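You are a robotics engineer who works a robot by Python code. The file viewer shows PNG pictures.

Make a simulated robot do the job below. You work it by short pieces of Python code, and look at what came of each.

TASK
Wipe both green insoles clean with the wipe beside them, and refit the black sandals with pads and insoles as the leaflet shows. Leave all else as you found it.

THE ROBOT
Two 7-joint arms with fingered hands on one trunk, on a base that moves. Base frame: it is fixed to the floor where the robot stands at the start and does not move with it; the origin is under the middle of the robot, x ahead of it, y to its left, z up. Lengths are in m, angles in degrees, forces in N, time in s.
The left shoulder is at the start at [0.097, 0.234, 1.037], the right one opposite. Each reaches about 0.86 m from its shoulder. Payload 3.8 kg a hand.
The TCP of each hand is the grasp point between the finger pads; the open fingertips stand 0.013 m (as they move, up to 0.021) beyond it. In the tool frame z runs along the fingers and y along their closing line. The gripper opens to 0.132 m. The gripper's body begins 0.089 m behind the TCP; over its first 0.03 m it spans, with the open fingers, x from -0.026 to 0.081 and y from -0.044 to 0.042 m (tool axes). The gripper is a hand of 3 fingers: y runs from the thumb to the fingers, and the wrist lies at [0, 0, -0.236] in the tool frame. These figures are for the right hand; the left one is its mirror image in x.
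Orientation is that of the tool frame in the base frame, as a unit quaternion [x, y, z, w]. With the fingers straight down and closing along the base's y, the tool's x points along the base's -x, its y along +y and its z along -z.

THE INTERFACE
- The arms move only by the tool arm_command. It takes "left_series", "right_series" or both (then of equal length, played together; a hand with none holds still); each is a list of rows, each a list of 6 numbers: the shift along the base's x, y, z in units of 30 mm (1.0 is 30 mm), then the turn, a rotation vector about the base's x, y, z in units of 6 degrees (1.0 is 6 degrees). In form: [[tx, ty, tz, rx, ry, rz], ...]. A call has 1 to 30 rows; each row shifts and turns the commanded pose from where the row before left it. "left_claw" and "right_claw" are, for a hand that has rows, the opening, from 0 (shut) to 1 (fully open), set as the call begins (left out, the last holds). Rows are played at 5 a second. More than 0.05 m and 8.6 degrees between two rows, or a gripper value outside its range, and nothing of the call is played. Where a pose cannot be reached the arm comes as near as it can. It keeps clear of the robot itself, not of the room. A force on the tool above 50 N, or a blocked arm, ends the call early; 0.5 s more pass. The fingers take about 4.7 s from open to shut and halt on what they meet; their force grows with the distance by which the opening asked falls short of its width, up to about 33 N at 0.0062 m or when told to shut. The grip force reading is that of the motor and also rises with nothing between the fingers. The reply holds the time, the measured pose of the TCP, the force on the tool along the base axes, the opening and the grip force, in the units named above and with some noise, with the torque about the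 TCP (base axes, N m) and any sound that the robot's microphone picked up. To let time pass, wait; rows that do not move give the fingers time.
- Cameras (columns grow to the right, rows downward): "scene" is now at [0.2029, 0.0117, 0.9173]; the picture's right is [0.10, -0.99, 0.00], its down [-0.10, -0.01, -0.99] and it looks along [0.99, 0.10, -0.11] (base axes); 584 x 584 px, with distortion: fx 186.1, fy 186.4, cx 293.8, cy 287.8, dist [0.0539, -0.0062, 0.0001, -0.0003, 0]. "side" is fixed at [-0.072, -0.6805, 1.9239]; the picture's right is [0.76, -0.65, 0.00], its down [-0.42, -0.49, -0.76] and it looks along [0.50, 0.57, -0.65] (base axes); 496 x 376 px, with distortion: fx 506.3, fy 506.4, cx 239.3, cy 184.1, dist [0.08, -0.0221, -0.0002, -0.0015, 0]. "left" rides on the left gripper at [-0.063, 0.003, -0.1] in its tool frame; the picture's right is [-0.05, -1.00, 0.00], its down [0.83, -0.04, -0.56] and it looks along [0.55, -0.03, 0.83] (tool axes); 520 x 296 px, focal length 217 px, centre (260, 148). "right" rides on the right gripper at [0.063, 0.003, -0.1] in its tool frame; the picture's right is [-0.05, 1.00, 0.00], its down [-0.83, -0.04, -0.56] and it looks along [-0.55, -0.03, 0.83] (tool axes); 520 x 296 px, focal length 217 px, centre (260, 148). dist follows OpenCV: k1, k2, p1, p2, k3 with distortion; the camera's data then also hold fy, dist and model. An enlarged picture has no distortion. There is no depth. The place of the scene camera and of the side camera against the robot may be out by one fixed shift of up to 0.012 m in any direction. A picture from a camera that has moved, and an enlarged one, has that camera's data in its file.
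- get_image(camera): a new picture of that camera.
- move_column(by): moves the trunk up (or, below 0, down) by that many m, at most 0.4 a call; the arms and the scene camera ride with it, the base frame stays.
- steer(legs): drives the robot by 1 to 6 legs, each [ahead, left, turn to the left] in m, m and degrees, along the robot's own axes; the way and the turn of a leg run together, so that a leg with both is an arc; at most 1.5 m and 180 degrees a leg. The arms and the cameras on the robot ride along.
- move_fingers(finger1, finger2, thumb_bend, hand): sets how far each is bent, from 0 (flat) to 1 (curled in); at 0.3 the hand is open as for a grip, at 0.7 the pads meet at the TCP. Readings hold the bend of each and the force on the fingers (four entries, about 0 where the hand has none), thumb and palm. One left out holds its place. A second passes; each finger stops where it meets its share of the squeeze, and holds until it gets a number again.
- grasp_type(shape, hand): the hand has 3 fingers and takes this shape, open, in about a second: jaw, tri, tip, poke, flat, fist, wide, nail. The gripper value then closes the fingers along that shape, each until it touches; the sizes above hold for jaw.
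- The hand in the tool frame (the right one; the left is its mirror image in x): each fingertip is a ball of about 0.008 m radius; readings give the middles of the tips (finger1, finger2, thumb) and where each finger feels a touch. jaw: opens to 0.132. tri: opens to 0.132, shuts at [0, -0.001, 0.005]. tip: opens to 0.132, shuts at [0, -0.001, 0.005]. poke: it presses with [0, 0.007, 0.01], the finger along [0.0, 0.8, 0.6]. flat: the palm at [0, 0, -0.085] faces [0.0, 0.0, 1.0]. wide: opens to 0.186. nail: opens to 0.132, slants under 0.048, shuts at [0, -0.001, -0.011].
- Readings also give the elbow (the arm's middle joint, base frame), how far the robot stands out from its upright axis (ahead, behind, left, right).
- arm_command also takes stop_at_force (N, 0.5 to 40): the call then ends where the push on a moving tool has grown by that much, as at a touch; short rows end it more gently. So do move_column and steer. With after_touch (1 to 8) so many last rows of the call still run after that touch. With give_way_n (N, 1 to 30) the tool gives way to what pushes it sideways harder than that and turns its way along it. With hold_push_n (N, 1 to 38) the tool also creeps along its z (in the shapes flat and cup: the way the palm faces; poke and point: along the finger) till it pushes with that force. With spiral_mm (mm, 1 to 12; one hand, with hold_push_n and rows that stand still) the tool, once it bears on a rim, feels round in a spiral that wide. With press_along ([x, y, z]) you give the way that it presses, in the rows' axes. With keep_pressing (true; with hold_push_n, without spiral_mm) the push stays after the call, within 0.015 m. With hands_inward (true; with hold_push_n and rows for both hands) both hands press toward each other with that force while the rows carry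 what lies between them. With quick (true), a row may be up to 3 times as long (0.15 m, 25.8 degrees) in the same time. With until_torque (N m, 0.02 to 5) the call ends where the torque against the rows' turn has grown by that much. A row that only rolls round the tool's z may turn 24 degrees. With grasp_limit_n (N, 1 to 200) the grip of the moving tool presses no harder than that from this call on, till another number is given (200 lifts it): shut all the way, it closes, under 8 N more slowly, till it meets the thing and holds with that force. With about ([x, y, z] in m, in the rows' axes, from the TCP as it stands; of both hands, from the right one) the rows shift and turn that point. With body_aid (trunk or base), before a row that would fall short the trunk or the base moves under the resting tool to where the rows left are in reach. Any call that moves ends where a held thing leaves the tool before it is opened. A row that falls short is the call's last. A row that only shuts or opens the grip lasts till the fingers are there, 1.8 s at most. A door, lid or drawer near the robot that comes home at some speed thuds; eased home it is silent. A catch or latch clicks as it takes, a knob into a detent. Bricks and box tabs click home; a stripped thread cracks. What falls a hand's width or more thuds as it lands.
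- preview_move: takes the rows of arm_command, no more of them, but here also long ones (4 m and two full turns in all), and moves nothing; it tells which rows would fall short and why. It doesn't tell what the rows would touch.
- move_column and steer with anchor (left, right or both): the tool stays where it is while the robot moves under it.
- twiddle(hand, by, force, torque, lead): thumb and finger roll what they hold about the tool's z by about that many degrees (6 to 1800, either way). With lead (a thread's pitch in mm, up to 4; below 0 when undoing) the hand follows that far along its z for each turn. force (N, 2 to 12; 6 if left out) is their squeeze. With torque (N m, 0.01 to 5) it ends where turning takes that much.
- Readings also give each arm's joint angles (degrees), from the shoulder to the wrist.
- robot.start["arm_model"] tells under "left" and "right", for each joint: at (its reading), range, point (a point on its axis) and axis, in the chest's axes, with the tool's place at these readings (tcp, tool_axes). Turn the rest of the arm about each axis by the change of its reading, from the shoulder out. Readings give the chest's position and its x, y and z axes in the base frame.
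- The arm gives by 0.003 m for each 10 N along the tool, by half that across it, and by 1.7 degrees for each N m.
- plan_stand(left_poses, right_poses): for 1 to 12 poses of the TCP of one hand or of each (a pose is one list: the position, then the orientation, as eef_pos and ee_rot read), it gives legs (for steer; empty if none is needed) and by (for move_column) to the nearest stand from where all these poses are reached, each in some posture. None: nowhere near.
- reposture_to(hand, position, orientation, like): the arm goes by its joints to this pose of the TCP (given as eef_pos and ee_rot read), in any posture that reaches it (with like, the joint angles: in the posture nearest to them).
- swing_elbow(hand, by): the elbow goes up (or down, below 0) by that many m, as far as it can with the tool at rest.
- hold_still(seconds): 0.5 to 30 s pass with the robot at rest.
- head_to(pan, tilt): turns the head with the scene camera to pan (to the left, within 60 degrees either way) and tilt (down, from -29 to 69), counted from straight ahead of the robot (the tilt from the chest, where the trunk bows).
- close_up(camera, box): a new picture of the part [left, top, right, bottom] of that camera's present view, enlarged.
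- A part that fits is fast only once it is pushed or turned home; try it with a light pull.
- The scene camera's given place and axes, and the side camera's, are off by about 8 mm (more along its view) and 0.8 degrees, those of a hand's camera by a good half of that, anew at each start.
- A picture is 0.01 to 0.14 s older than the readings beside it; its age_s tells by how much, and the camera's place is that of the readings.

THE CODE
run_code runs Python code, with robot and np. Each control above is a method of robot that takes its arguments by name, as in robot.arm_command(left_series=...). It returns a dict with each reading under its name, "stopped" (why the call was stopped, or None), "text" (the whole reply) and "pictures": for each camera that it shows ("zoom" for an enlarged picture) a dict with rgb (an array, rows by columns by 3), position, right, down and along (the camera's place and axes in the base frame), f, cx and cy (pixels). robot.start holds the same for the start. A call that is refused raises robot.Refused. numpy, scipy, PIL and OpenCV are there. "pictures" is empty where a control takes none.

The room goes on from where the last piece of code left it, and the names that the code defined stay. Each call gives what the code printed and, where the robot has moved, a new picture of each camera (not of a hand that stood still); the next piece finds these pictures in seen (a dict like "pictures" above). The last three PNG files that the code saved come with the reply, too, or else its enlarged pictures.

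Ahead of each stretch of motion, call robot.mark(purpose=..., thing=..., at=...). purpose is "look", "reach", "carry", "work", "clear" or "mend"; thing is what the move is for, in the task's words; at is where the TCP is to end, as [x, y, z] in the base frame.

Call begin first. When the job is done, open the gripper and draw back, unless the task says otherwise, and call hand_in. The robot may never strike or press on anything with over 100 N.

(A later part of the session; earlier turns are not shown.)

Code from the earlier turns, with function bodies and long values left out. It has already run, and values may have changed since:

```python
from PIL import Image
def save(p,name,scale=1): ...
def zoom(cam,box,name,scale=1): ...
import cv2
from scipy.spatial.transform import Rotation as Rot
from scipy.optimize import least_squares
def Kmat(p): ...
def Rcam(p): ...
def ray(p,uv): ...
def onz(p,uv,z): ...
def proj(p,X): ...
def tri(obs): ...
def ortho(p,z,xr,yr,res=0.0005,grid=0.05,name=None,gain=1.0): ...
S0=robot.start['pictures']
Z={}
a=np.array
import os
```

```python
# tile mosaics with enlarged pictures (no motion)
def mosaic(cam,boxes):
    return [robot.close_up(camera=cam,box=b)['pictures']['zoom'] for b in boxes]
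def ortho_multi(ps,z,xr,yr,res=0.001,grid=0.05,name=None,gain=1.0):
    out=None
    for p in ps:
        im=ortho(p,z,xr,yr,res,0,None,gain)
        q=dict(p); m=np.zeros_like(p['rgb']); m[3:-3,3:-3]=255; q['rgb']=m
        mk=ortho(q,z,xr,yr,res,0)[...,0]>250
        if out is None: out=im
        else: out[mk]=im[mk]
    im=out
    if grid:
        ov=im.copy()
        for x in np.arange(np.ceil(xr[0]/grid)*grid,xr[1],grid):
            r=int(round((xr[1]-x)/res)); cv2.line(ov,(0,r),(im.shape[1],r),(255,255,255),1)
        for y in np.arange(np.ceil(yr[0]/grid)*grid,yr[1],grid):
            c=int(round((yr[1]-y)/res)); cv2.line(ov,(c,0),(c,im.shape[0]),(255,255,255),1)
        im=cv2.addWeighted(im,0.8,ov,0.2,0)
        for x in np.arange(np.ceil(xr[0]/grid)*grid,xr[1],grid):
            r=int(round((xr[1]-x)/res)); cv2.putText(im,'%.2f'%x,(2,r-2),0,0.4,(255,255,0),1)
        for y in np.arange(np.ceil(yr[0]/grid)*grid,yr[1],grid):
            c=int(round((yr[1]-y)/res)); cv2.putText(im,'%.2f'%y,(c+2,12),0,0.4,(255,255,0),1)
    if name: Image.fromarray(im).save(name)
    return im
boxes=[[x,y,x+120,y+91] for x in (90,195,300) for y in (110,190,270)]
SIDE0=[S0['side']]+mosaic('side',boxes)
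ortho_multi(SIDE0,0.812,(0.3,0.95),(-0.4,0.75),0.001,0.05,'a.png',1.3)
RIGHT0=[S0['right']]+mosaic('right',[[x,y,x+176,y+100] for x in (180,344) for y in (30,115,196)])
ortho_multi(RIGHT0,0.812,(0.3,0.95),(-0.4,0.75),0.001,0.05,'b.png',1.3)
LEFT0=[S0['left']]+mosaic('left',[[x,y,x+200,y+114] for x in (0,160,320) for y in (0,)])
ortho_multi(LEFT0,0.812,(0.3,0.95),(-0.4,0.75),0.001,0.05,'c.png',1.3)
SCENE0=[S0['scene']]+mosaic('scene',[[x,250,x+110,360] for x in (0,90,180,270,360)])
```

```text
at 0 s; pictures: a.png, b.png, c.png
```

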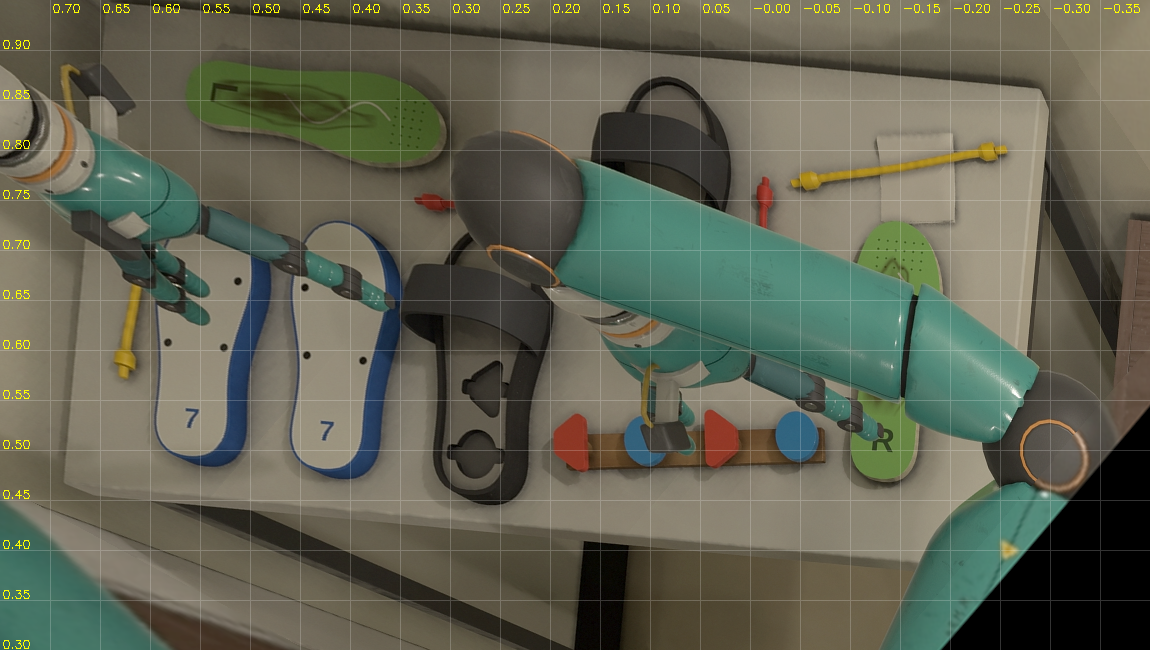

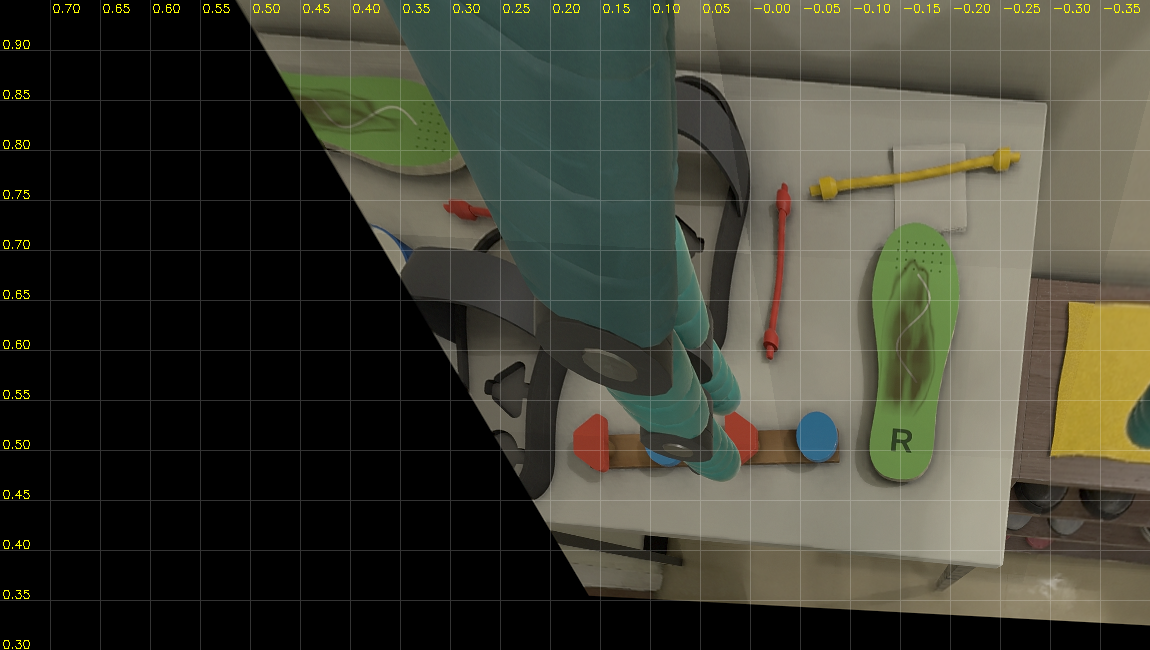

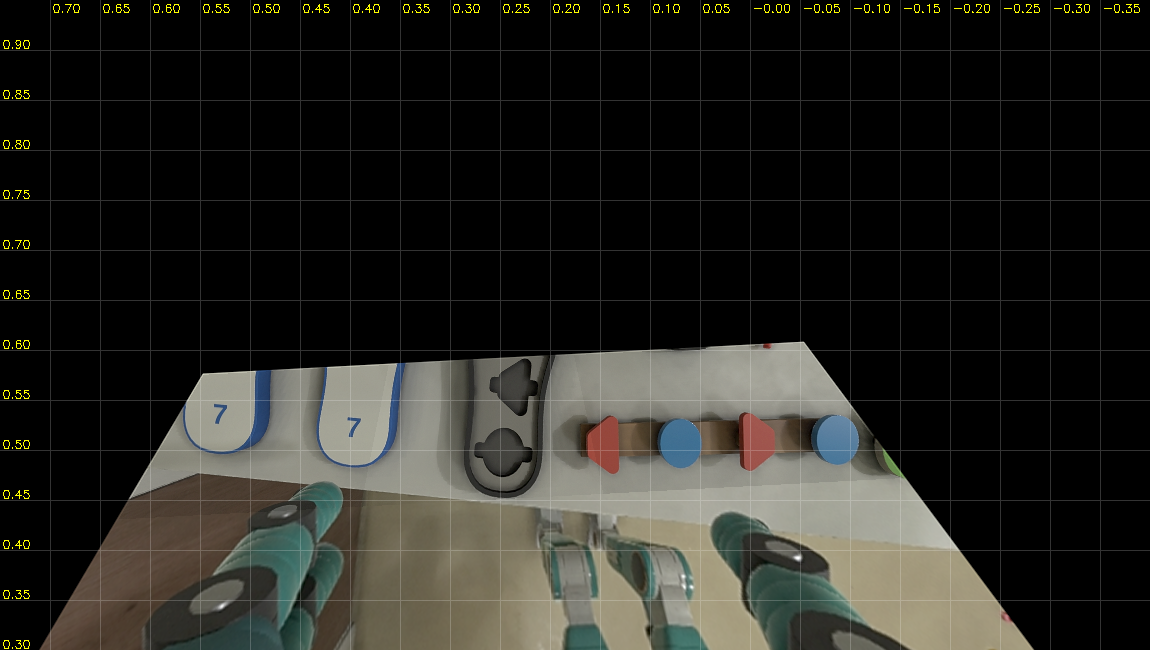

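```python
Z['s_shelfR']=zoom('side',[340,130,450,215],'a.png',2)
Z['c_shelf']=zoom('scene',[90,60,470,440],'b.png',2)
save(S0['side'],'c.png',2)
```

```text
at 0 s; pictures: a.png, b.png, c.png
```

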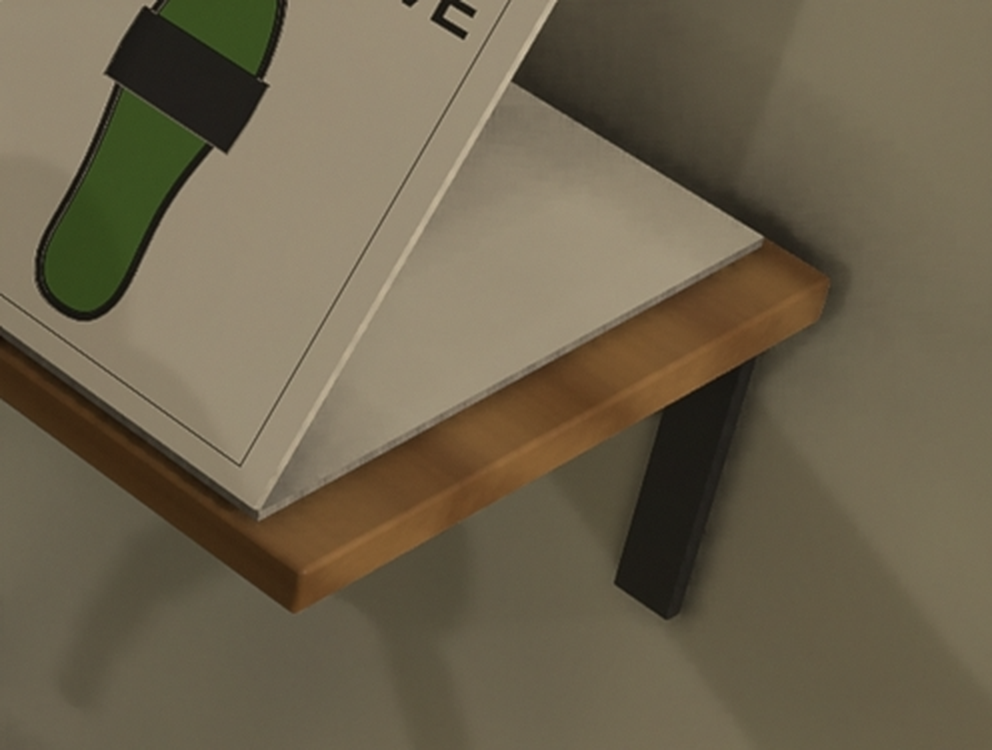

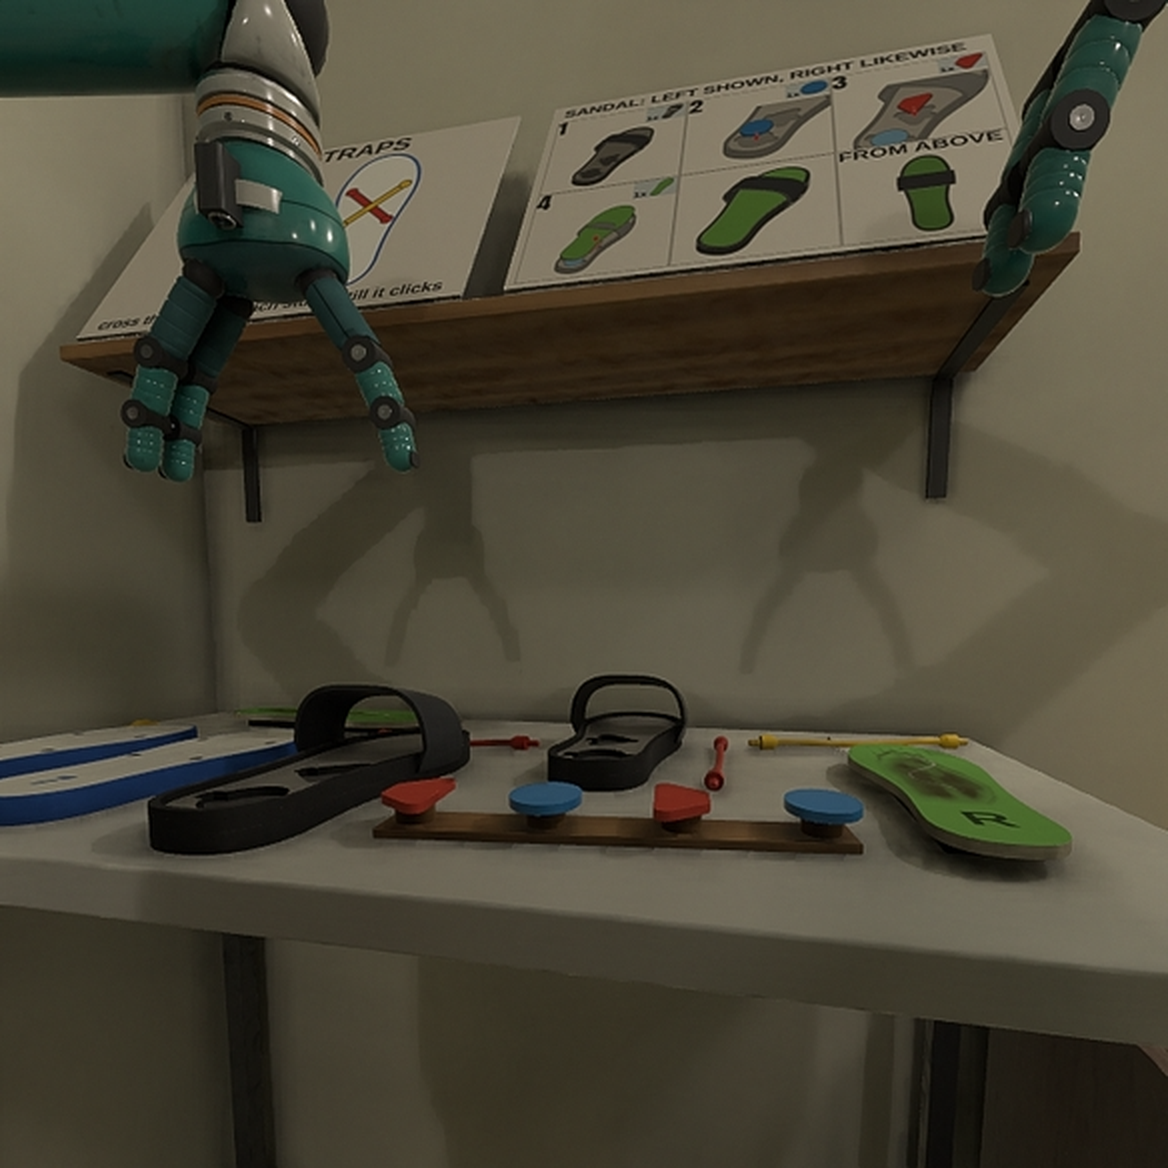

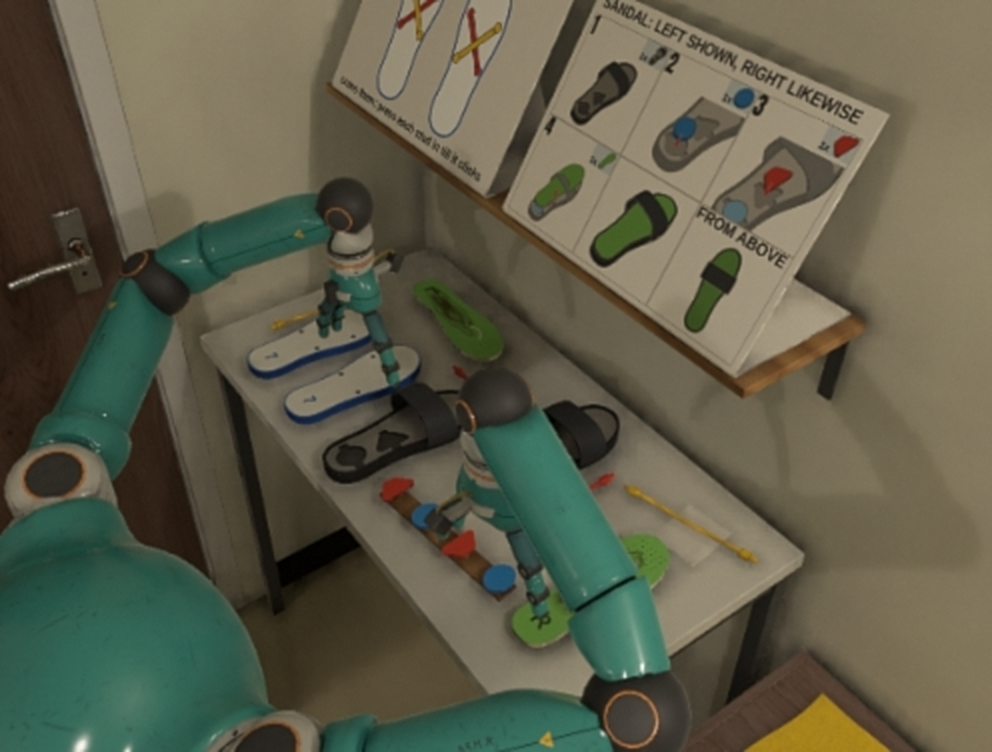

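```python
cs=Z['c_shelf']; sd=S0['side']
PT={
'shelfFR_b':[('scene',cs,a([1080,250])/2),('side',Z['s_shelfR'],a([296,612])/2)],
'shelfBR_b':[('scene',cs,a([975,371])/2),('side',Z['s_shelfR'],a([822,318])/2)],
'shelfFL_t':[('scene',cs,a([60,346])/2),('side',sd,a([327,87])/2)],
'leafTR':[('scene',cs,a([990,34])/2),('side',sd,a([886,116])/2)],
'leafBL':[('scene',cs,a([503,290])/2),('side',sd,a([503,210])/2)],
'brk':[('scene',cs,a([946,497])/2),('side',Z['s_shelfR'],a([668,618])/2)],
'tableBR':[('scene',Z['c_ins'],a([648,358])/1.7),('side',sd,a([803,556])/2),('right',Z['r_ins'],a([290,565])/2)],
'blueR':[('right',Z['r_ins'],a([654,147])/2),('scene',Z['c_ins'],a([286,511])/1.7),('left',Z['l_b'],a([899,406])/2),('side',Z['s_all'],a([240,290]))],
'blueL':[('scene',Z['c_pads'],a([532,534])/1.7),('left',Z['l_b'],a([308,388])/2)],
'y1':[('right',Z['r_wipe'],a([68,415])/2),('scene',Z['c_ins'],a([643,366])/1.7),('side',Z['s_wipe'],a([778,527])/2)],
'y2':[('right',Z['r_wipe'],a([896,302])/2),('scene',Z['c_ins'],a([103,368])/1.7),('side',Z['s_wipe'],a([123,160])/2)],
'w1':[('right',Z['r_wipe'],a([251,227])/2),('side',Z['s_wipe'],a([463,548])/2)],
'w2':[('right',Z['r_wipe'],a([558,425])/2),('side',Z['s_wipe'],a([443,243])/2)],
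'w3':[('right',Z['r_wipe'],a([285,441])/2),('side',Z['s_wipe'],a([657,387])/2)],
'rackFR':[('right',Z['r_ins'],a([613,102])/2),('scene',Z['c_ins'],a([384,619])/1.7)],
'rackFL':[('left',Z['l_a'],a([528,432])/2),('scene',Z['c_pads'],a([85,625])/1.7),('side',Z['s_all'],a([143,228]))],
}
for k,v in PT.items(): print(k,*tri([(p,u) for _,p,u in v]))
cams=['scene','side','left','right']
def corr(p,d):
    q=dict(p); R=Rcam(p); q['position']=np.array(p['position'])+d[:3]@R
    R2=Rot.from_rotvec(d[3:]).as_matrix().T@R
    q['right'],q['down'],q['along']=R2; return q
keys=list(PT)
X0=np.array([tri([(p,u) for _,p,u in PT[k]])[0] for k in keys])
def res(v):
    D=v[:24].reshape(4,6); X=v[24:].reshape(-1,3); r=[]
    for i,k in enumerate(keys):
        for c,p,u in PT[k]:
            r+=list((proj(corr(p,D[cams.index(c)]),X[i])-u)/0.8)
    for i,c in enumerate(cams):
        s=1 if i<2 else 0.55
        r+=list(D[i,:3]/(0.006*s))+list(D[i,3:]/(np.radians(0.55)*s))
    return np.array(r)
sol=least_squares(res,np.r_[np.zeros(24),X0.ravel()],loss='soft_l1')
D0=sol.x[:24].reshape(4,6); print(D0[:,:3],np.degrees(D0[:,3:])); print(sol.cost)
for k,x in zip(keys,sol.x[24:].reshape(-1,3)): print(k,x)
```

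```text
shelfFR_b [ 0.6785 -0.2541  1.1803] [0.0042 0.0042]
shelfBR_b [ 0.8763 -0.274   1.1804] [0.0054 0.0054]
shelfFL_t [0.7609 0.6381 1.1985] [0.0113 0.0113]
leafTR [ 0.833  -0.2496  1.4549] [0.0079 0.0079]
leafBL [0.7187 0.1726 1.2019] [0.0087 0.0087]
brk [ 0.8807 -0.2547  1.0572] [0.005 0.005]
tableBR [ 0.8605 -0.2927  0.8038] [0.0043 0.0051 0.0083]
blueR [ 0.5096 -0.0632  0.8297] [0.009  0.004  0.0074 0.0082]
blueL [0.5117 0.0828 0.8307] [0.0027 0.0027]
y1 [ 0.7974 -0.2616  0.8119] [0.0089 0.0039 0.0065]
y2 [ 0.7633 -0.0504  0.8122] [0.0085 0.0021 0.0069]
w1 [ 0.7158 -0.212   0.8246] [0.0052 0.0052]
w2 [ 0.7962 -0.1389  0.8243] [0.0072 0.0072]
w3 [ 0.8036 -0.2102  0.8203] [0.0062 0.0062]
rackFR [ 0.4937 -0.0814  0.81  ] [0.0068 0.0068]
rackFL [0.4858 0.1715 0.8121] [0.0087 0.0038 0.0108]
[[ 0.0059  0.0014 -0.0058]
 [ 0.0027  0.0013 -0.001 ]
 [-0.0003  0.0007  0.0023]
 [ 0.0028  0.0058  0.    ]] [[ 0.0635 -0.0874 -0.4812]
 [-0.0615  0.5531  0.4775]
 [-0.0666 -0.0284 -0.1206]
 [-0.188  -0.0572  0.2505]]
11.434107715780138
shelfFR_b [ 0.6816 -0.2657  1.1849]
shelfBR_b [ 0.8808 -0.2861  1.1836]
shelfFL_t [0.7719 0.6385 1.1958]
leafTR [ 0.8354 -0.2596  1.4593]
leafBL [0.7272 0.1663 1.203 ]
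brk [ 0.8868 -0.2669  1.0594]
tableBR [ 0.8721 -0.3017  0.8023]
blueR [ 0.5137 -0.0676  0.828 ]
blueL [0.5099 0.0797 0.8276]
y1 [ 0.8074 -0.2703  0.8101]
y2 [ 0.7756 -0.0559  0.8093]
w1 [ 0.7386 -0.2157  0.8083]
w2 [ 0.8204 -0.1411  0.8097]
w3 [ 0.8264 -0.2148  0.8067]
rackFR [ 0.498  -0.0843  0.8107]
rackFL [0.4919 0.1691 0.8101]
at 0 s; pictures: none, as the robot has not moved
```

```python
zoom('left',[200,100,440,296],'a.png',2)
AM=robot.start['arm_model']
def chest(r): return np.array(r['chest position']),np.array(r['chest axes'])
def fk(h,q,ch):
    m=AM[h]; T=np.eye(4); pts=[]
    for i in range(7):
        p=np.array(m['point'][i]); ax=np.array(m['axis'][i]); ax=ax/np.linalg.norm(ax)
        pts.append(T[:3,:3]@p+T[:3,3])
        R=Rot.from_rotvec(ax*np.radians(q[i]-m['at'][i])).as_matrix(); E=np.eye(4);E[:3,:3]=R;E[:3,3]=p-R@p; T=T@E
    tcp=T[:3,:3]@m['tcp']+T[:3,3]; R=T[:3,:3]@np.array(m['tool_axes']).T
    c,A=ch; A=A.T
    return c+A@tcp, A@R, np.array([c+A@p for p in pts])
st=robot.start
for h in ('left','right'):
    print(fk(h,st[h+'_joint angles'],chest(st)))
def tool(yaw=0,lean=0,leandir=0,roll=0):
    # yaw about base z from straight-down pose; lean = fingers tipped toward azimuth leandir
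    R0=Rot.from_quat([0,1,0,0])
    d=np.radians(leandir); ax=np.array([np.sin(d),-np.cos(d),0])
    return Rot.from_rotvec(ax*np.radians(lean))*Rot.from_euler('z',yaw,degrees=True)*R0
def pose(p,R): return list(map(float,p))+list(map(float,R.as_quat()))
print(tool(0,25).as_matrix())
for nm,kw in dict(
 wipe0=dict(right_poses=[pose([0.755,-0.18,0.815],tool(0,0))]),
 wipe20=dict(right_poses=[pose([0.755,-0.18,0.815],tool(0,20))]),
 Lins0=dict(left_poses=[pose([0.85,0.48,0.83],tool(85,0))]),
 Lins20=dict(left_poses=[pose([0.85,0.48,0.83],tool(85,20))]),
 LinsR=dict(right_poses=[pose([0.85,0.5,0.83],tool(40,25,40))]),
 LinsR2=dict(right_poses=[pose([0.85,0.5,0.83],tool(40,45,40))]),
 ).items():
    print(nm,robot.plan_stand(**kw)['text'])
```

```text
(array([0.5271, 0.2455, 1.0154]), array([[-1.    , -0.0016,  0.0003],
       [-0.0017,  1.    ,  0.0005],
       [-0.0003,  0.0005, -1.    ]]), array([[0.0672, 0.1731, 1.0198],
       [0.0972, 0.2329, 1.0369],
       [0.1642, 0.2995, 1.0576],
       [0.3371, 0.4343, 1.1187],
       [0.4118, 0.3877, 1.1656],
       [0.527 , 0.2453, 1.2517],
       [0.527 , 0.2454, 1.1968]]))
(array([ 0.405 , -0.1717,  1.0394]), array([[-1.    ,  0.0031, -0.0016],
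       [ 0.0031,  1.    , -0.0004],
       [ 0.0016, -0.0004, -1.    ]]), array([[ 0.0672, -0.1747,  1.0198],
       [ 0.0972, -0.2341,  1.0383],
       [ 0.1653, -0.2982,  1.0626],
       [ 0.3379, -0.4272,  1.136 ],
       [ 0.3761, -0.3524,  1.1898],
       [ 0.4054, -0.1716,  1.2758],
       [ 0.4053, -0.1717,  1.2208]]))
[[-0.9063  0.      0.4226]
 [ 0.      1.      0.    ]
 [-0.4226  0.     -0.9063]]
wipe0 legs: [[0.225, 0.075, 0.0]]
by: 0.0
wipe20 legs: [[0.075, 0.0, 0.0]]
by: -0.1
Lins0 legs: [[0.3, 0.225, 0.0]]
by: 0.0
Lins20 legs: [[0.225, 0.075, 0.0]]
by: 0.0
LinsR legs: [[0.3, 0.375, 0.0]]
by: 0.0
LinsR2 legs: [[0.3, 0.3, 0.0]]
by: 0.0
at 0 s; pictures: scene, side, a.png
```

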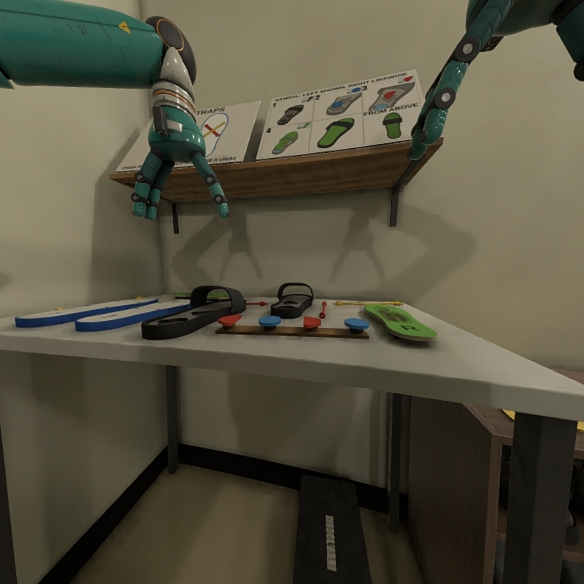

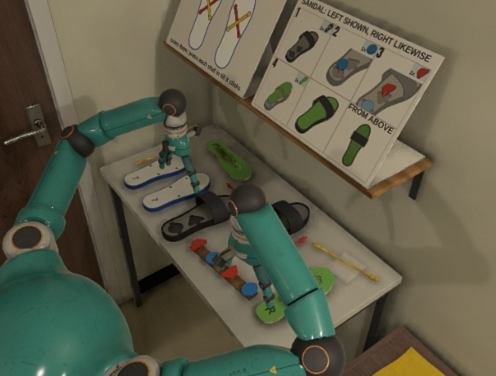

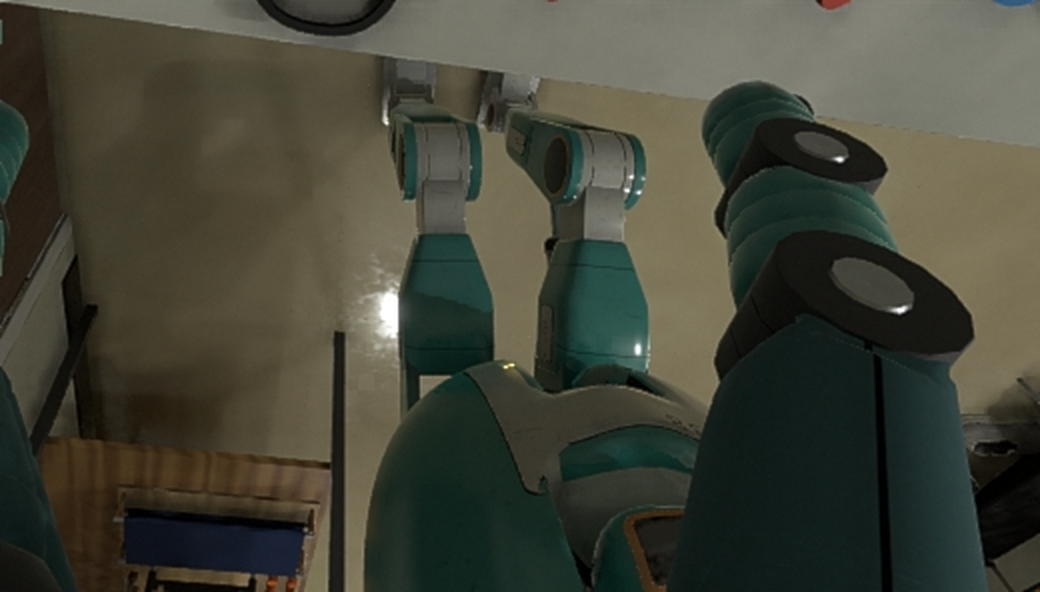

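```python
from scipy.spatial.transform import Slerp
CAL={c:D0[i].copy() for i,c in enumerate(cams)}
def C(cam,p): return corr(p,CAL[cam])
CH0=chest(st)
def ch_at(b,dz=0):
    Rz=Rot.from_euler('z',b[2],degrees=True).as_matrix()
    return Rz@CH0[0]+[b[0],b[1],dz], CH0[1]@Rz.T
def ik(h,p,R,ch,q0=None,elz=None):
    q0=np.array(st[h+'_joint angles'] if q0 is None else q0,float); rg=np.array(AM[h]['range'])
    q0=np.clip(q0,rg[:,0]+1,rg[:,1]-1)
    def f(q):
        t,M,P=fk(h,q,ch)
        r=list((t-p)*1000)+list(np.degrees((Rot.from_matrix(M)*R.inv()).as_rotvec())*3)+list((q-q0)*0.003)
        if elz: r.append((P[3][2]-elz)*20)
        return np.array(r)
    s=least_squares(f,q0,bounds=(rg[:,0],rg[:,1])); t,M,P=fk(h,s.x,ch)
    return s.x.round(0),round(float(np.linalg.norm(s.fun[:6])),2),P[3].round(3),P[5].round(3)
b1=(0.12,-0.08,-20); b2=(0.19,0.14,8)
print('wipe',ik('left',a([0.76,-0.18,0.815]),tool(3),ch_at(b1),elz=1.05))
print('Rheel',ik('left',a([0.55,-0.15,0.83]),tool(0),ch_at(b1),elz=1.05))
print('Rhold',ik('right',a([0.505,-0.15,0.83]),tool(60,40,60),ch_at(b1),elz=1.0))
print('Lfar',ik('left',a([0.86,0.5,0.83]),tool(80,20,-10),ch_at(b2),elz=1.03))
print('Lnear',ik('left',a([0.83,0.36,0.83]),tool(80,20,-10),ch_at(b2),elz=1.03))
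print('Lhold',ik('right',a([0.825,0.32,0.83]),tool(55,40,55),ch_at(b2),elz=1.0))
ci=C('scene',Z['c_ins']); cL=C('scene',Z['c_L']); sc=C('scene',S0['scene']); sdc=C('side',S0['side'])
print('riser R near-left',onz(ci,a([588,638])/1.7,0.803),'heel top',onz(ci,a([790,623])/1.7,0.82))
print('riser L',onz(cL,a([371,405])/1.7,0.803))
print('floor corner',onz(sc,a([168,467.]),0.0),onz(sc,a([50,580.]),0.0), 'door floor',onz(sdc,a([240,600])/2,0))
ortho_multi([C('side',p) for p in SIDE0],0.82,(0.4,0.98),(-0.32,0.7),0.0008,0.05,'a.png',1.3)
ortho_multi([C('right',p) for p in RIGHT0+[Z['r_ins'],Z['r_wipe']]],0.82,(0.44,0.86),(-0.3,0.0),0.0004,0.02,'b.png',1.2)
```

```text
wipe (array([116.,  47., -76.,  67., -87.,  90., -21.]), 0.0, array([0.614, 0.081, 1.05 ]), array([ 0.76 , -0.18 ,  1.051]))
Rheel (array([113.,  57., -68., 119., -86.,  93.,  18.]), 0.0, array([0.613, 0.142, 1.05 ]), array([ 0.55 , -0.15 ,  1.066]))
Rhold (array([103.,  55., -68., 133.,  69., -55., -65.]), 0.0, array([ 0.351, -0.57 ,  1.   ]), array([ 0.429, -0.282,  1.011]))
Lfar (array([105.,  63., -63.,  70., -97.,  75.,  13.]), 0.0, array([0.495, 0.601, 1.03 ]), array([0.78 , 0.514, 1.052]))
Lnear (array([ 109.,   55.,  -66.,   85., -103.,   78.,   37.]), 0.0, array([0.522, 0.566, 1.03 ]), array([0.75 , 0.374, 1.052]))
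Lhold (array([109.,  38., -68.,  84.,  67., -56., -64.]), 0.0, array([ 0.641, -0.087,  1.   ]), array([0.738, 0.196, 1.011]))
riser R near-left [ 0.5138 -0.1305  0.803 ] heel top [ 0.4792 -0.1509  0.82  ]
riser L [0.8284 0.502  0.803 ]
floor corner [0.947  0.6578 0.    ] [ 0.6335  0.7595 -0.    ] door floor [0.4703 0.7488 0.    ]
at 0 s; pictures: a.png, b.png
```

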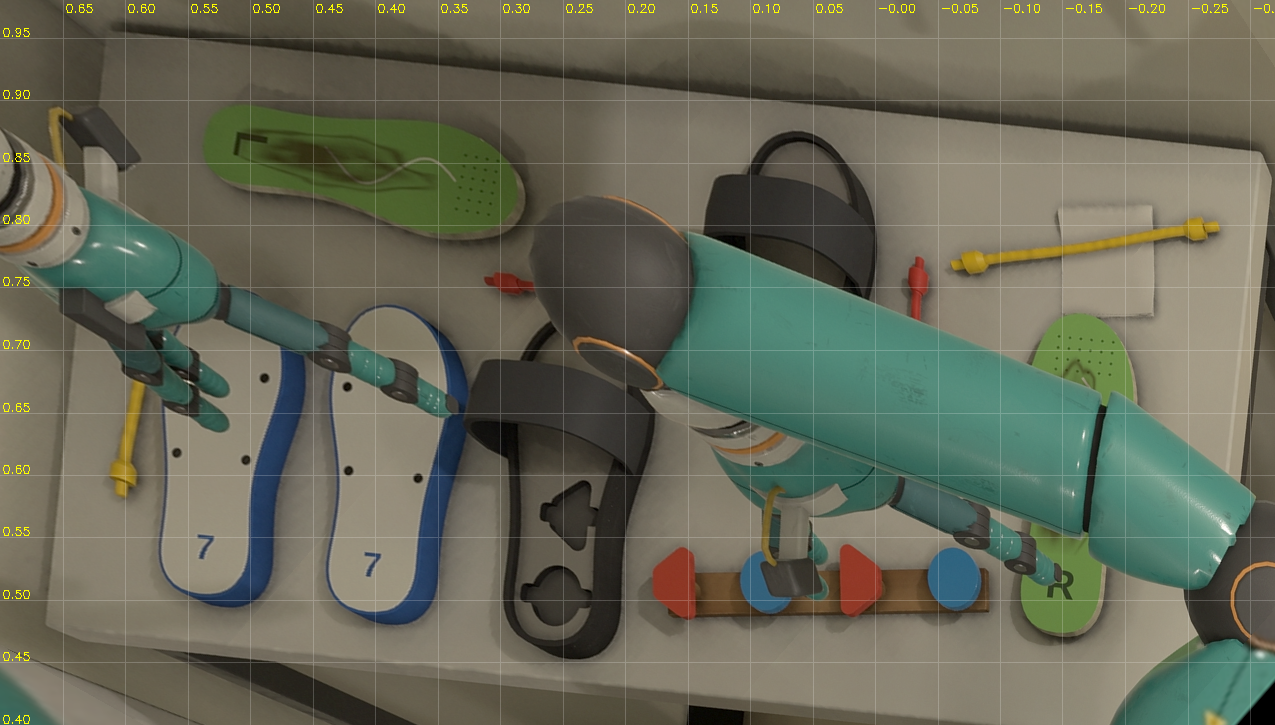

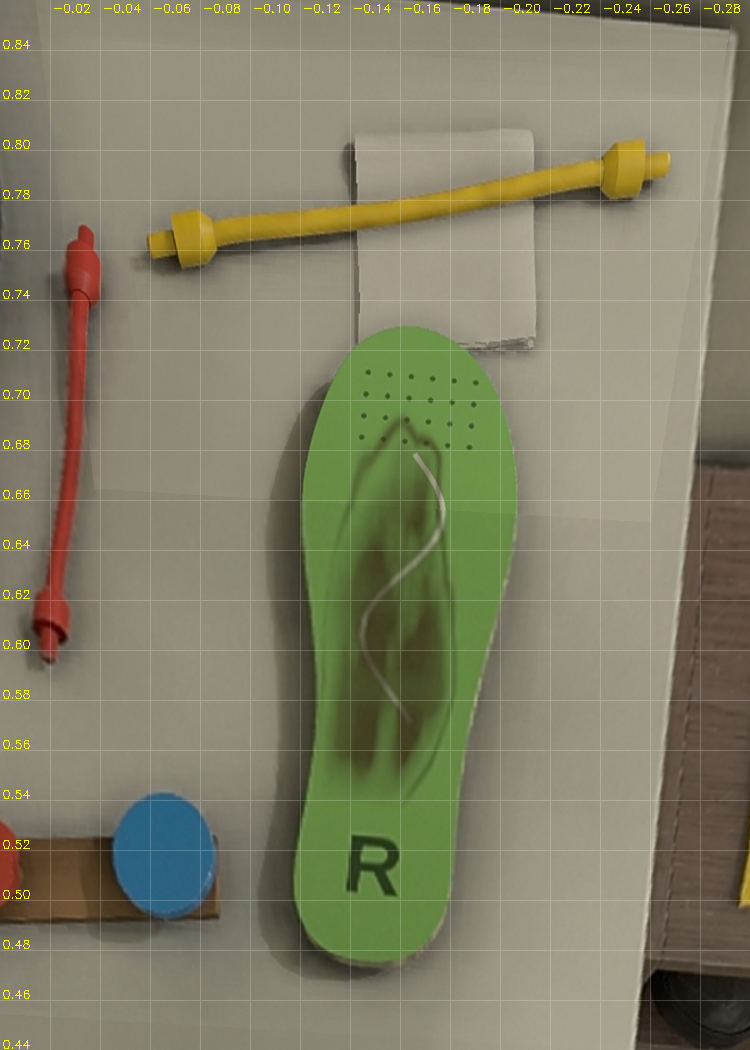

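```python
LAST=dict(robot.start); LOG=[]
def upd(r,show=None):
    for k,v in r.items():
        if k!='pictures': LAST[k]=v
    LOG.append(r)
    if show:
        for h in ([show] if show!='both' else ['left','right']):
            print(h,'t',r.get('time'),'pos',r[h+'_eef_pos'],'rv',np.degrees((Rot.from_quat(r[h+'_ee_rot'])*tool().inv()).as_rotvec()).round(1),'F',r[h+'_force'],'w',r[h+'_gripper_width'],'ff',r[h+'_finger forces'],'stop',r['stopped'])
        for l in r['text'].split('\n'):
            if not any(l.startswith(s) for s in ('left_','right_','time','trunk','robot x','stands','chest','head')): print('   >',l)
    return r
def P(h): return np.array(LAST[h+'_eef_pos'])
def Q(h): return Rot.from_quat(LAST[h+'_ee_rot'])
def plan(h,wps,v=0.03,w=7.0,n=None,blend=0.03,ease=True,p0=None,R0=None):
    ps=[P(h) if p0 is None else np.array(p0)]; Rs=[Q(h) if R0 is None else R0]
    for wp in wps:
        p,R=wp; ps.append(np.array(p,float)); Rs.append(Rs[-1] if R is None else R)
    ps=np.array(ps)
    cost=[max(np.linalg.norm(ps[i+1]-ps[i])/v,np.degrees((Rs[i+1]*Rs[i].inv()).magnitude())/w,1e-4) for i in range(len(ps)-1)]
    s=np.r_[0,np.cumsum(cost)]; sl=Slerp(s,Rot.concatenate(Rs))
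    if n is None: n=max(1,int(np.ceil(s[-1]+(2 if ease and s[-1]>1.5 else 0))))
    sp=np.ones(n)
    if ease and n>=4: sp[0]=sp[-1]=0.33; sp[1]=sp[-2]=0.67
    t=np.r_[0,np.cumsum(sp)]/sp.sum()*s[-1]; t=np.clip(t,0,s[-1])
    lin=lambda u: np.array([np.interp(u,s,ps[:,k]) for k in range(3)])
    def pos(u):
        for i in range(1,len(s)-1):
            b=min(blend/v,cost[i-1]/2,cost[i]/2)
            if b>0 and abs(u-s[i])<b:
                x=(u-s[i]+b)/(2*b); return (1-x)**2*lin(s[i]-b)+2*x*(1-x)*ps[i]+x*x*lin(s[i]+b)
        return lin(u)
    X=np.array([pos(u) for u in t]); RR=sl(t)
    return [[float(x) for x in np.r_[(X[i+1]-X[i])/0.03,np.degrees((RR[i+1]*RR[i].inv()).as_rotvec())/6]] for i in range(n)]
def play(h,rows,claw=None,show=True,**kw):
    for i in range(0,len(rows),30):
        k={h+'_series':rows[i:i+30]}
        if claw is not None and i==0: k[h+'_claw']=float(claw)
        r=upd(robot.arm_command(**k,**kw),h if show else None)
        if r['stopped']: break
    return r
def go(h,wps,claw=None,v=0.03,w=7.0,n=None,blend=0.03,still=0,ease=True,**kw):
    return play(h,plan(h,wps,v,w,n,blend,ease)+[[0]*6]*still,claw,**kw)
def prev(h,wps,**kw):
    rows=plan(h,wps,**kw)
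    if len(rows)>30: rows=plan(h,wps,n=30)
    print(robot.preview_move(**{h+'_series':rows})['text'])
def leg_to(b):
    x,y,th=LAST['robot x, y, heading']; d=np.radians(b[2]-th); m=np.radians(th)+d/2
    k=1 if abs(d)<1e-6 else (d/2)/np.sin(d/2)
    dx,dy=b[0]-x,b[1]-y
    return [float(k*(dx*np.cos(m)+dy*np.sin(m))),float(k*(-dx*np.sin(m)+dy*np.cos(m))),float(np.degrees(d))]
VIEWS={}
def tiles(cam):
    p=robot.get_image(camera=cam)['pictures'][cam]
    return [p]+mosaic(cam,[[x,y,x+190,y+108] for x in (0,165,330) for y in (0,94,188)])
robot.mark(purpose='reach',thing='wipe',at=[0.76,-0.178,0.82])
prev('left',[([0.46,0.08,0.94],tool(22))])
r=go('left',[([0.46,0.08,0.94],tool(22))],claw=0.33)
VIEWS['L1']=tiles('left')
print(leg_to(b1)); r=upd(robot.steer(legs=[leg_to(b1)]),'both'); print(r['text'])
VIEWS['L2']=tiles('left'); VIEWS['R2']=tiles('right')
save(VIEWS['L1'][0],'a.png',2)
```

```text
every row is in reach
left fingertips at the last pose, as now bent (base frame): [[0.443, 0.153, 0.935], [0.421, 0.144, 0.935], [0.488, 0.01, 0.936]]
left t 2.3 pos [0.4581, 0.0807, 0.9408] rv [ 0.2  0.  21.9] F [-0.1, 0.9, 0.6] w 0.0414 ff [0.1, 0.0, 0.0, 0.0, 0.0, 0.0] stop None
   > left joints allow a turn about the tool's z of: [180.0, -180.0]
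[0.13491154511542408, -0.059175505522154906, -19.9]
left t 4.1 pos [0.5818, -0.1572, 0.9409] rv [ 0.  -0.1  2.7] F [0.0, -0.4, 0.5] w 0.0432 ff [0.0, 0.0, 0.0, 0.0, 0.1, 0.0] stop None
right t 4.1 pos [0.4487, -0.3749, 1.0399] rv [  0.    0.  -19.1] F [0.6, 0.2, -0.7] w 0.132 ff [0.1, 0.0, 0.0, 0.0, 0.0, 0.0] stop None
time: 4.1
left_eef_pos: [0.5818, -0.1572, 0.9409]
left_ee_rot: [-0.024, 1.0, 0.0, 0.001]
left_force: [0.0, -0.4, 0.5]
left_moment: [0.03, 0.02, 0.02]
left_gripper_width: 0.0432
left_finger_force: 0.0
left_shape: jaw
left_bend: [0.57, 0.57, 0.57]
left_finger forces: [0.0, 0.0, 0.0, 0.0, 0.1, 0.0]
left_fingertips: [[-0.0114, 0.0302, 0.0047], [0.0117, 0.0297, 0.0052], [0.0002, -0.0301, 0.0043]]
left_joint angles: [129.7, 58.6, -71.9, 107.4, -71.4, 96.4, 11.4]
left_elbow: [0.5999, 0.1399, 1.1338]
right_eef_pos: [0.4487, -0.3749, 1.0399]
right_ee_rot: [0.166, 0.986, 0.0, 0.0]
right_force: [0.6, 0.2, -0.7]
right_moment: [0.0, -0.01, 0.05]
right_gripper_width: 0.132
right_finger_force: 0.0
right_shape: jaw
right_bend: [0.3, 0.3, 0.3]
right_finger forces: [0.1, 0.0, 0.0, 0.0, 0.0, 0.0]
right_fingertips: [[0.0123, 0.0738, 0.0047], [-0.0118, 0.0742, 0.005], [0.0006, -0.0743, 0.0041]]
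right_joint angles: [126.3, 70.6, -49.1, 112.6, 119.7, -115.1, -9.1]
right_elbow: [0.3, -0.5967, 1.14]
trunk travel left (down, up): [-0.332, 0.15]
robot x, y, heading: [0.1219, -0.0808, -19.3]
stands out: [0.543, 0.281, 0.425, 0.499]
chest position: [0.1688, -0.0984, 1.0306]
chest axes: [[0.8138, -0.2829, -0.5076], [0.3284, 0.9445, 0.0001], [0.4794, -0.1668, 0.8616]]
head pan, tilt: [5.9, 6.1]
at 4 s; pictures: scene, right, left, side, a.png
```

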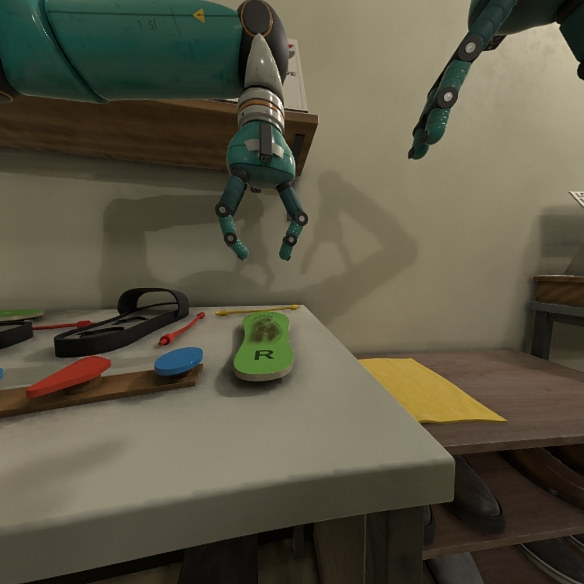

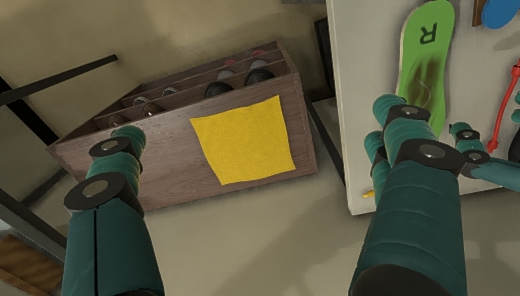

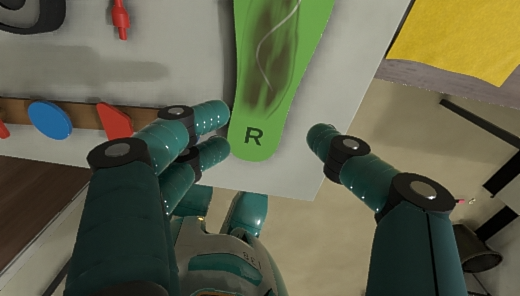

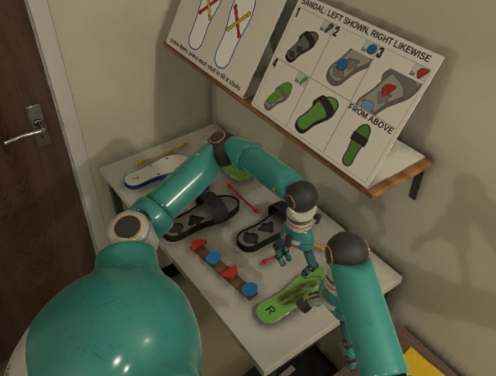

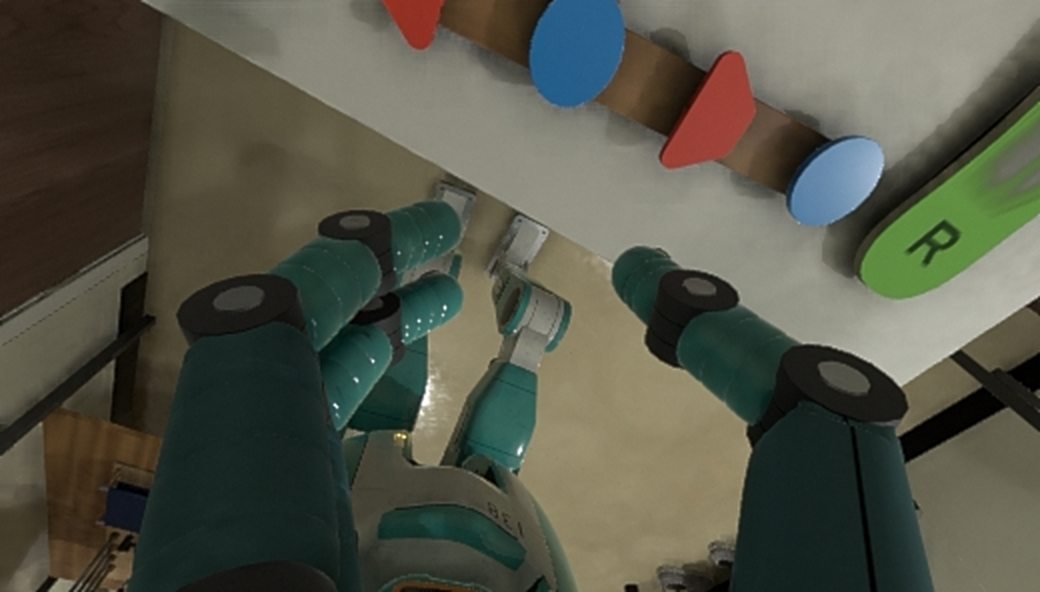

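```python
VIEWS['S2']=[seen['side']]+mosaic('side',[[x,y,x+90,y+68] for x in (155,230) for y in (175,235)])
VIEWS['C2']=[seen['scene']]+mosaic('scene',[[x,280,x+130,410] for x in (0,100,200)])
wp=[([0.63,-0.166,0.865],tool(3)),([0.757,-0.178,0.848],tool(3))]
prev('left',wp)
r=go('left',wp,blend=0.04); print(r['left_elbow'],r['left_joint angles'])
VIEWS['L3']=tiles('left')
ortho_multi([C('left',p) for p in VIEWS['L3']],0.806,(0.66,0.86),(-0.3,-0.04),0.0003,0.02,'a.png',1.2)
zoom('scene',[215,240,315,340],'b.png',1.5)
```

```text
every row is in reach
left fingertips at the last pose, as now bent (base frame): [[0.768, -0.146, 0.842], [0.744, -0.147, 0.842], [0.759, -0.207, 0.843]]
left t 6.6 pos [0.7572, -0.1758, 0.8454] rv [0.  0.  2.7] F [0.7, 0.7, 0.5] w 0.0432 ff [0.0, 0.0, 0.0, 0.1, 0.0, 0.0] stop None
   > left joints allow a turn about the tool's z of: [150.0, -190.0]
[0.6103, 0.0836, 1.07] [120.0, 47.0, -77.0, 67.6, -84.3, 91.7, -20.8]
at 7 s; pictures: scene, left, side, a.png, b.png
```

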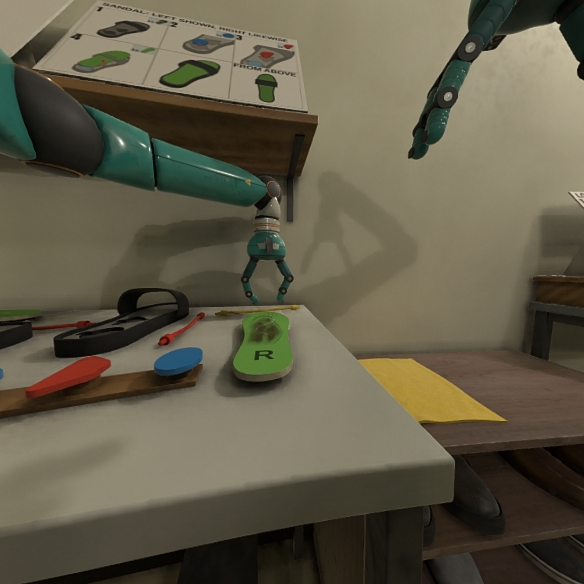

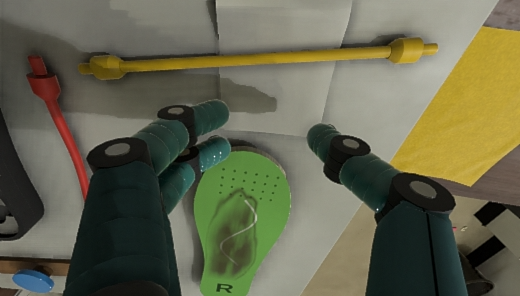

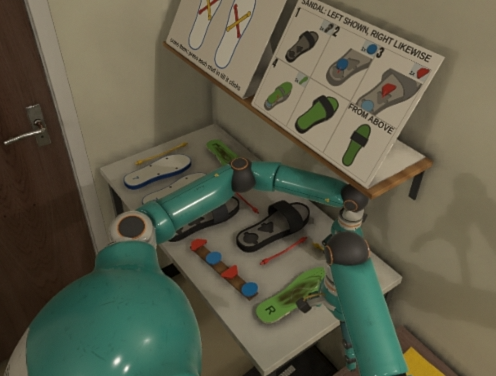

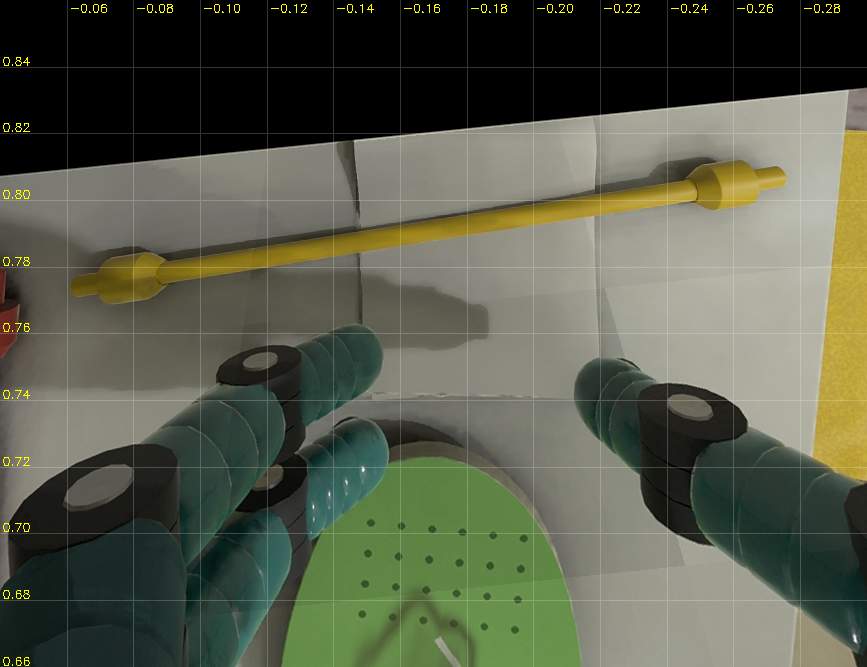

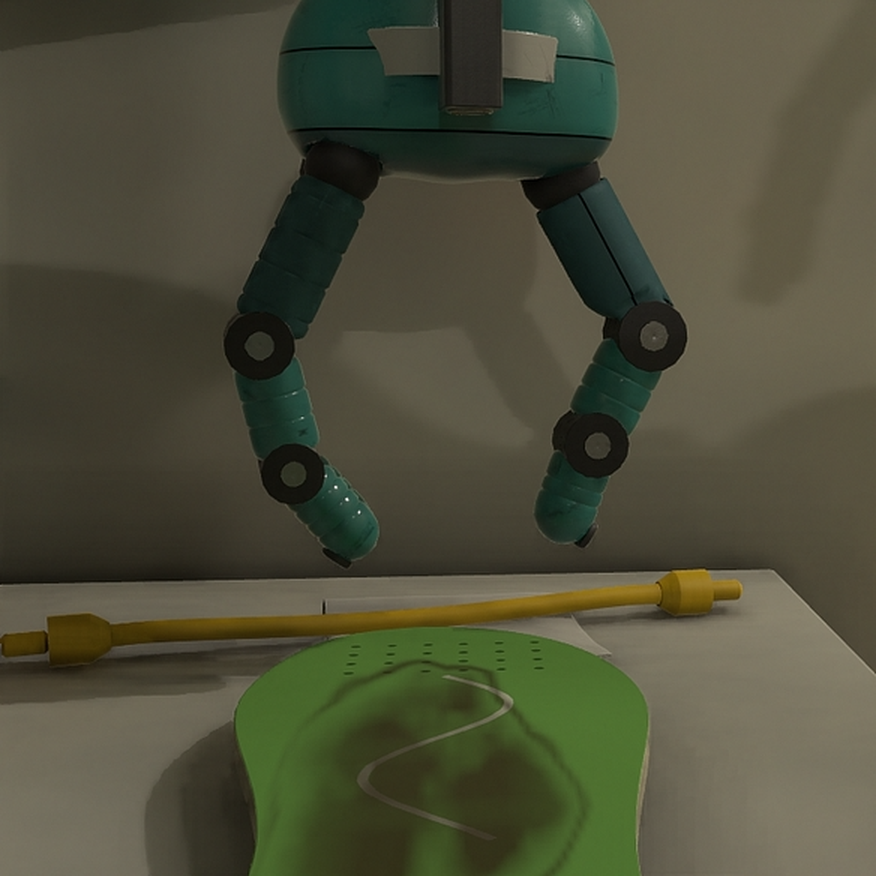

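```python
from scipy import ndimage as ndi
VIEWS.update(L0=LEFT0+[Z['l_a'],Z['l_b']],R0=RIGHT0+[Z['r_ins'],Z['r_wipe']],S0=SIDE0+[Z['s_wipe'],Z['s_L']],C0=SCENE0+[Z['c_ins'],Z['c_pads'],Z['c_L']])
VIEWS['C3']=[seen['scene']]+mosaic('scene',[[225,305,305,385]])
VC={'L':'left','R':'right','S':'side','C':'scene'}
def vo(v,z,xr,yr,res=0.0003,grid=0.02,name=None,gain=1.2):
    return ortho_multi([C(VC[v[0]],p) for p in VIEWS[v]],z,xr,yr,res,grid,name,gain)
OBS={k:[(c,p,u,1.5) for c,p,u in v] for k,v in PT.items()}
def addobs(key,v,X,sig=0.3):
    c=VC[v[0]]; p=VIEWS[v][0]; OBS.setdefault(key,[]).append((c,p,proj(C(c,p),X),sig))
ims=[]
for v in ['L3','R0','S0','C3']:
    ims.append(vo(v,0.82,(0.67,0.73),(-0.205,-0.135),0.0002,0))
ims2=[]
for v in ['L1','L2','L3','R0','R2','S2','C0','C3']:
    ims2.append(vo(v,0.82,(0.485,0.545),(-0.185,-0.115),0.0002,0))
Image.fromarray(np.vstack([np.hstack(ims)[:300],np.hstack(ims2[:4])[:300],np.hstack(ims2[4:])[:300]])).save('a.png')
print(ims[0].shape,ims2[0].shape)
```

```text
(300, 350, 3) (301, 350, 3)
at 7 s; pictures: a.png
```

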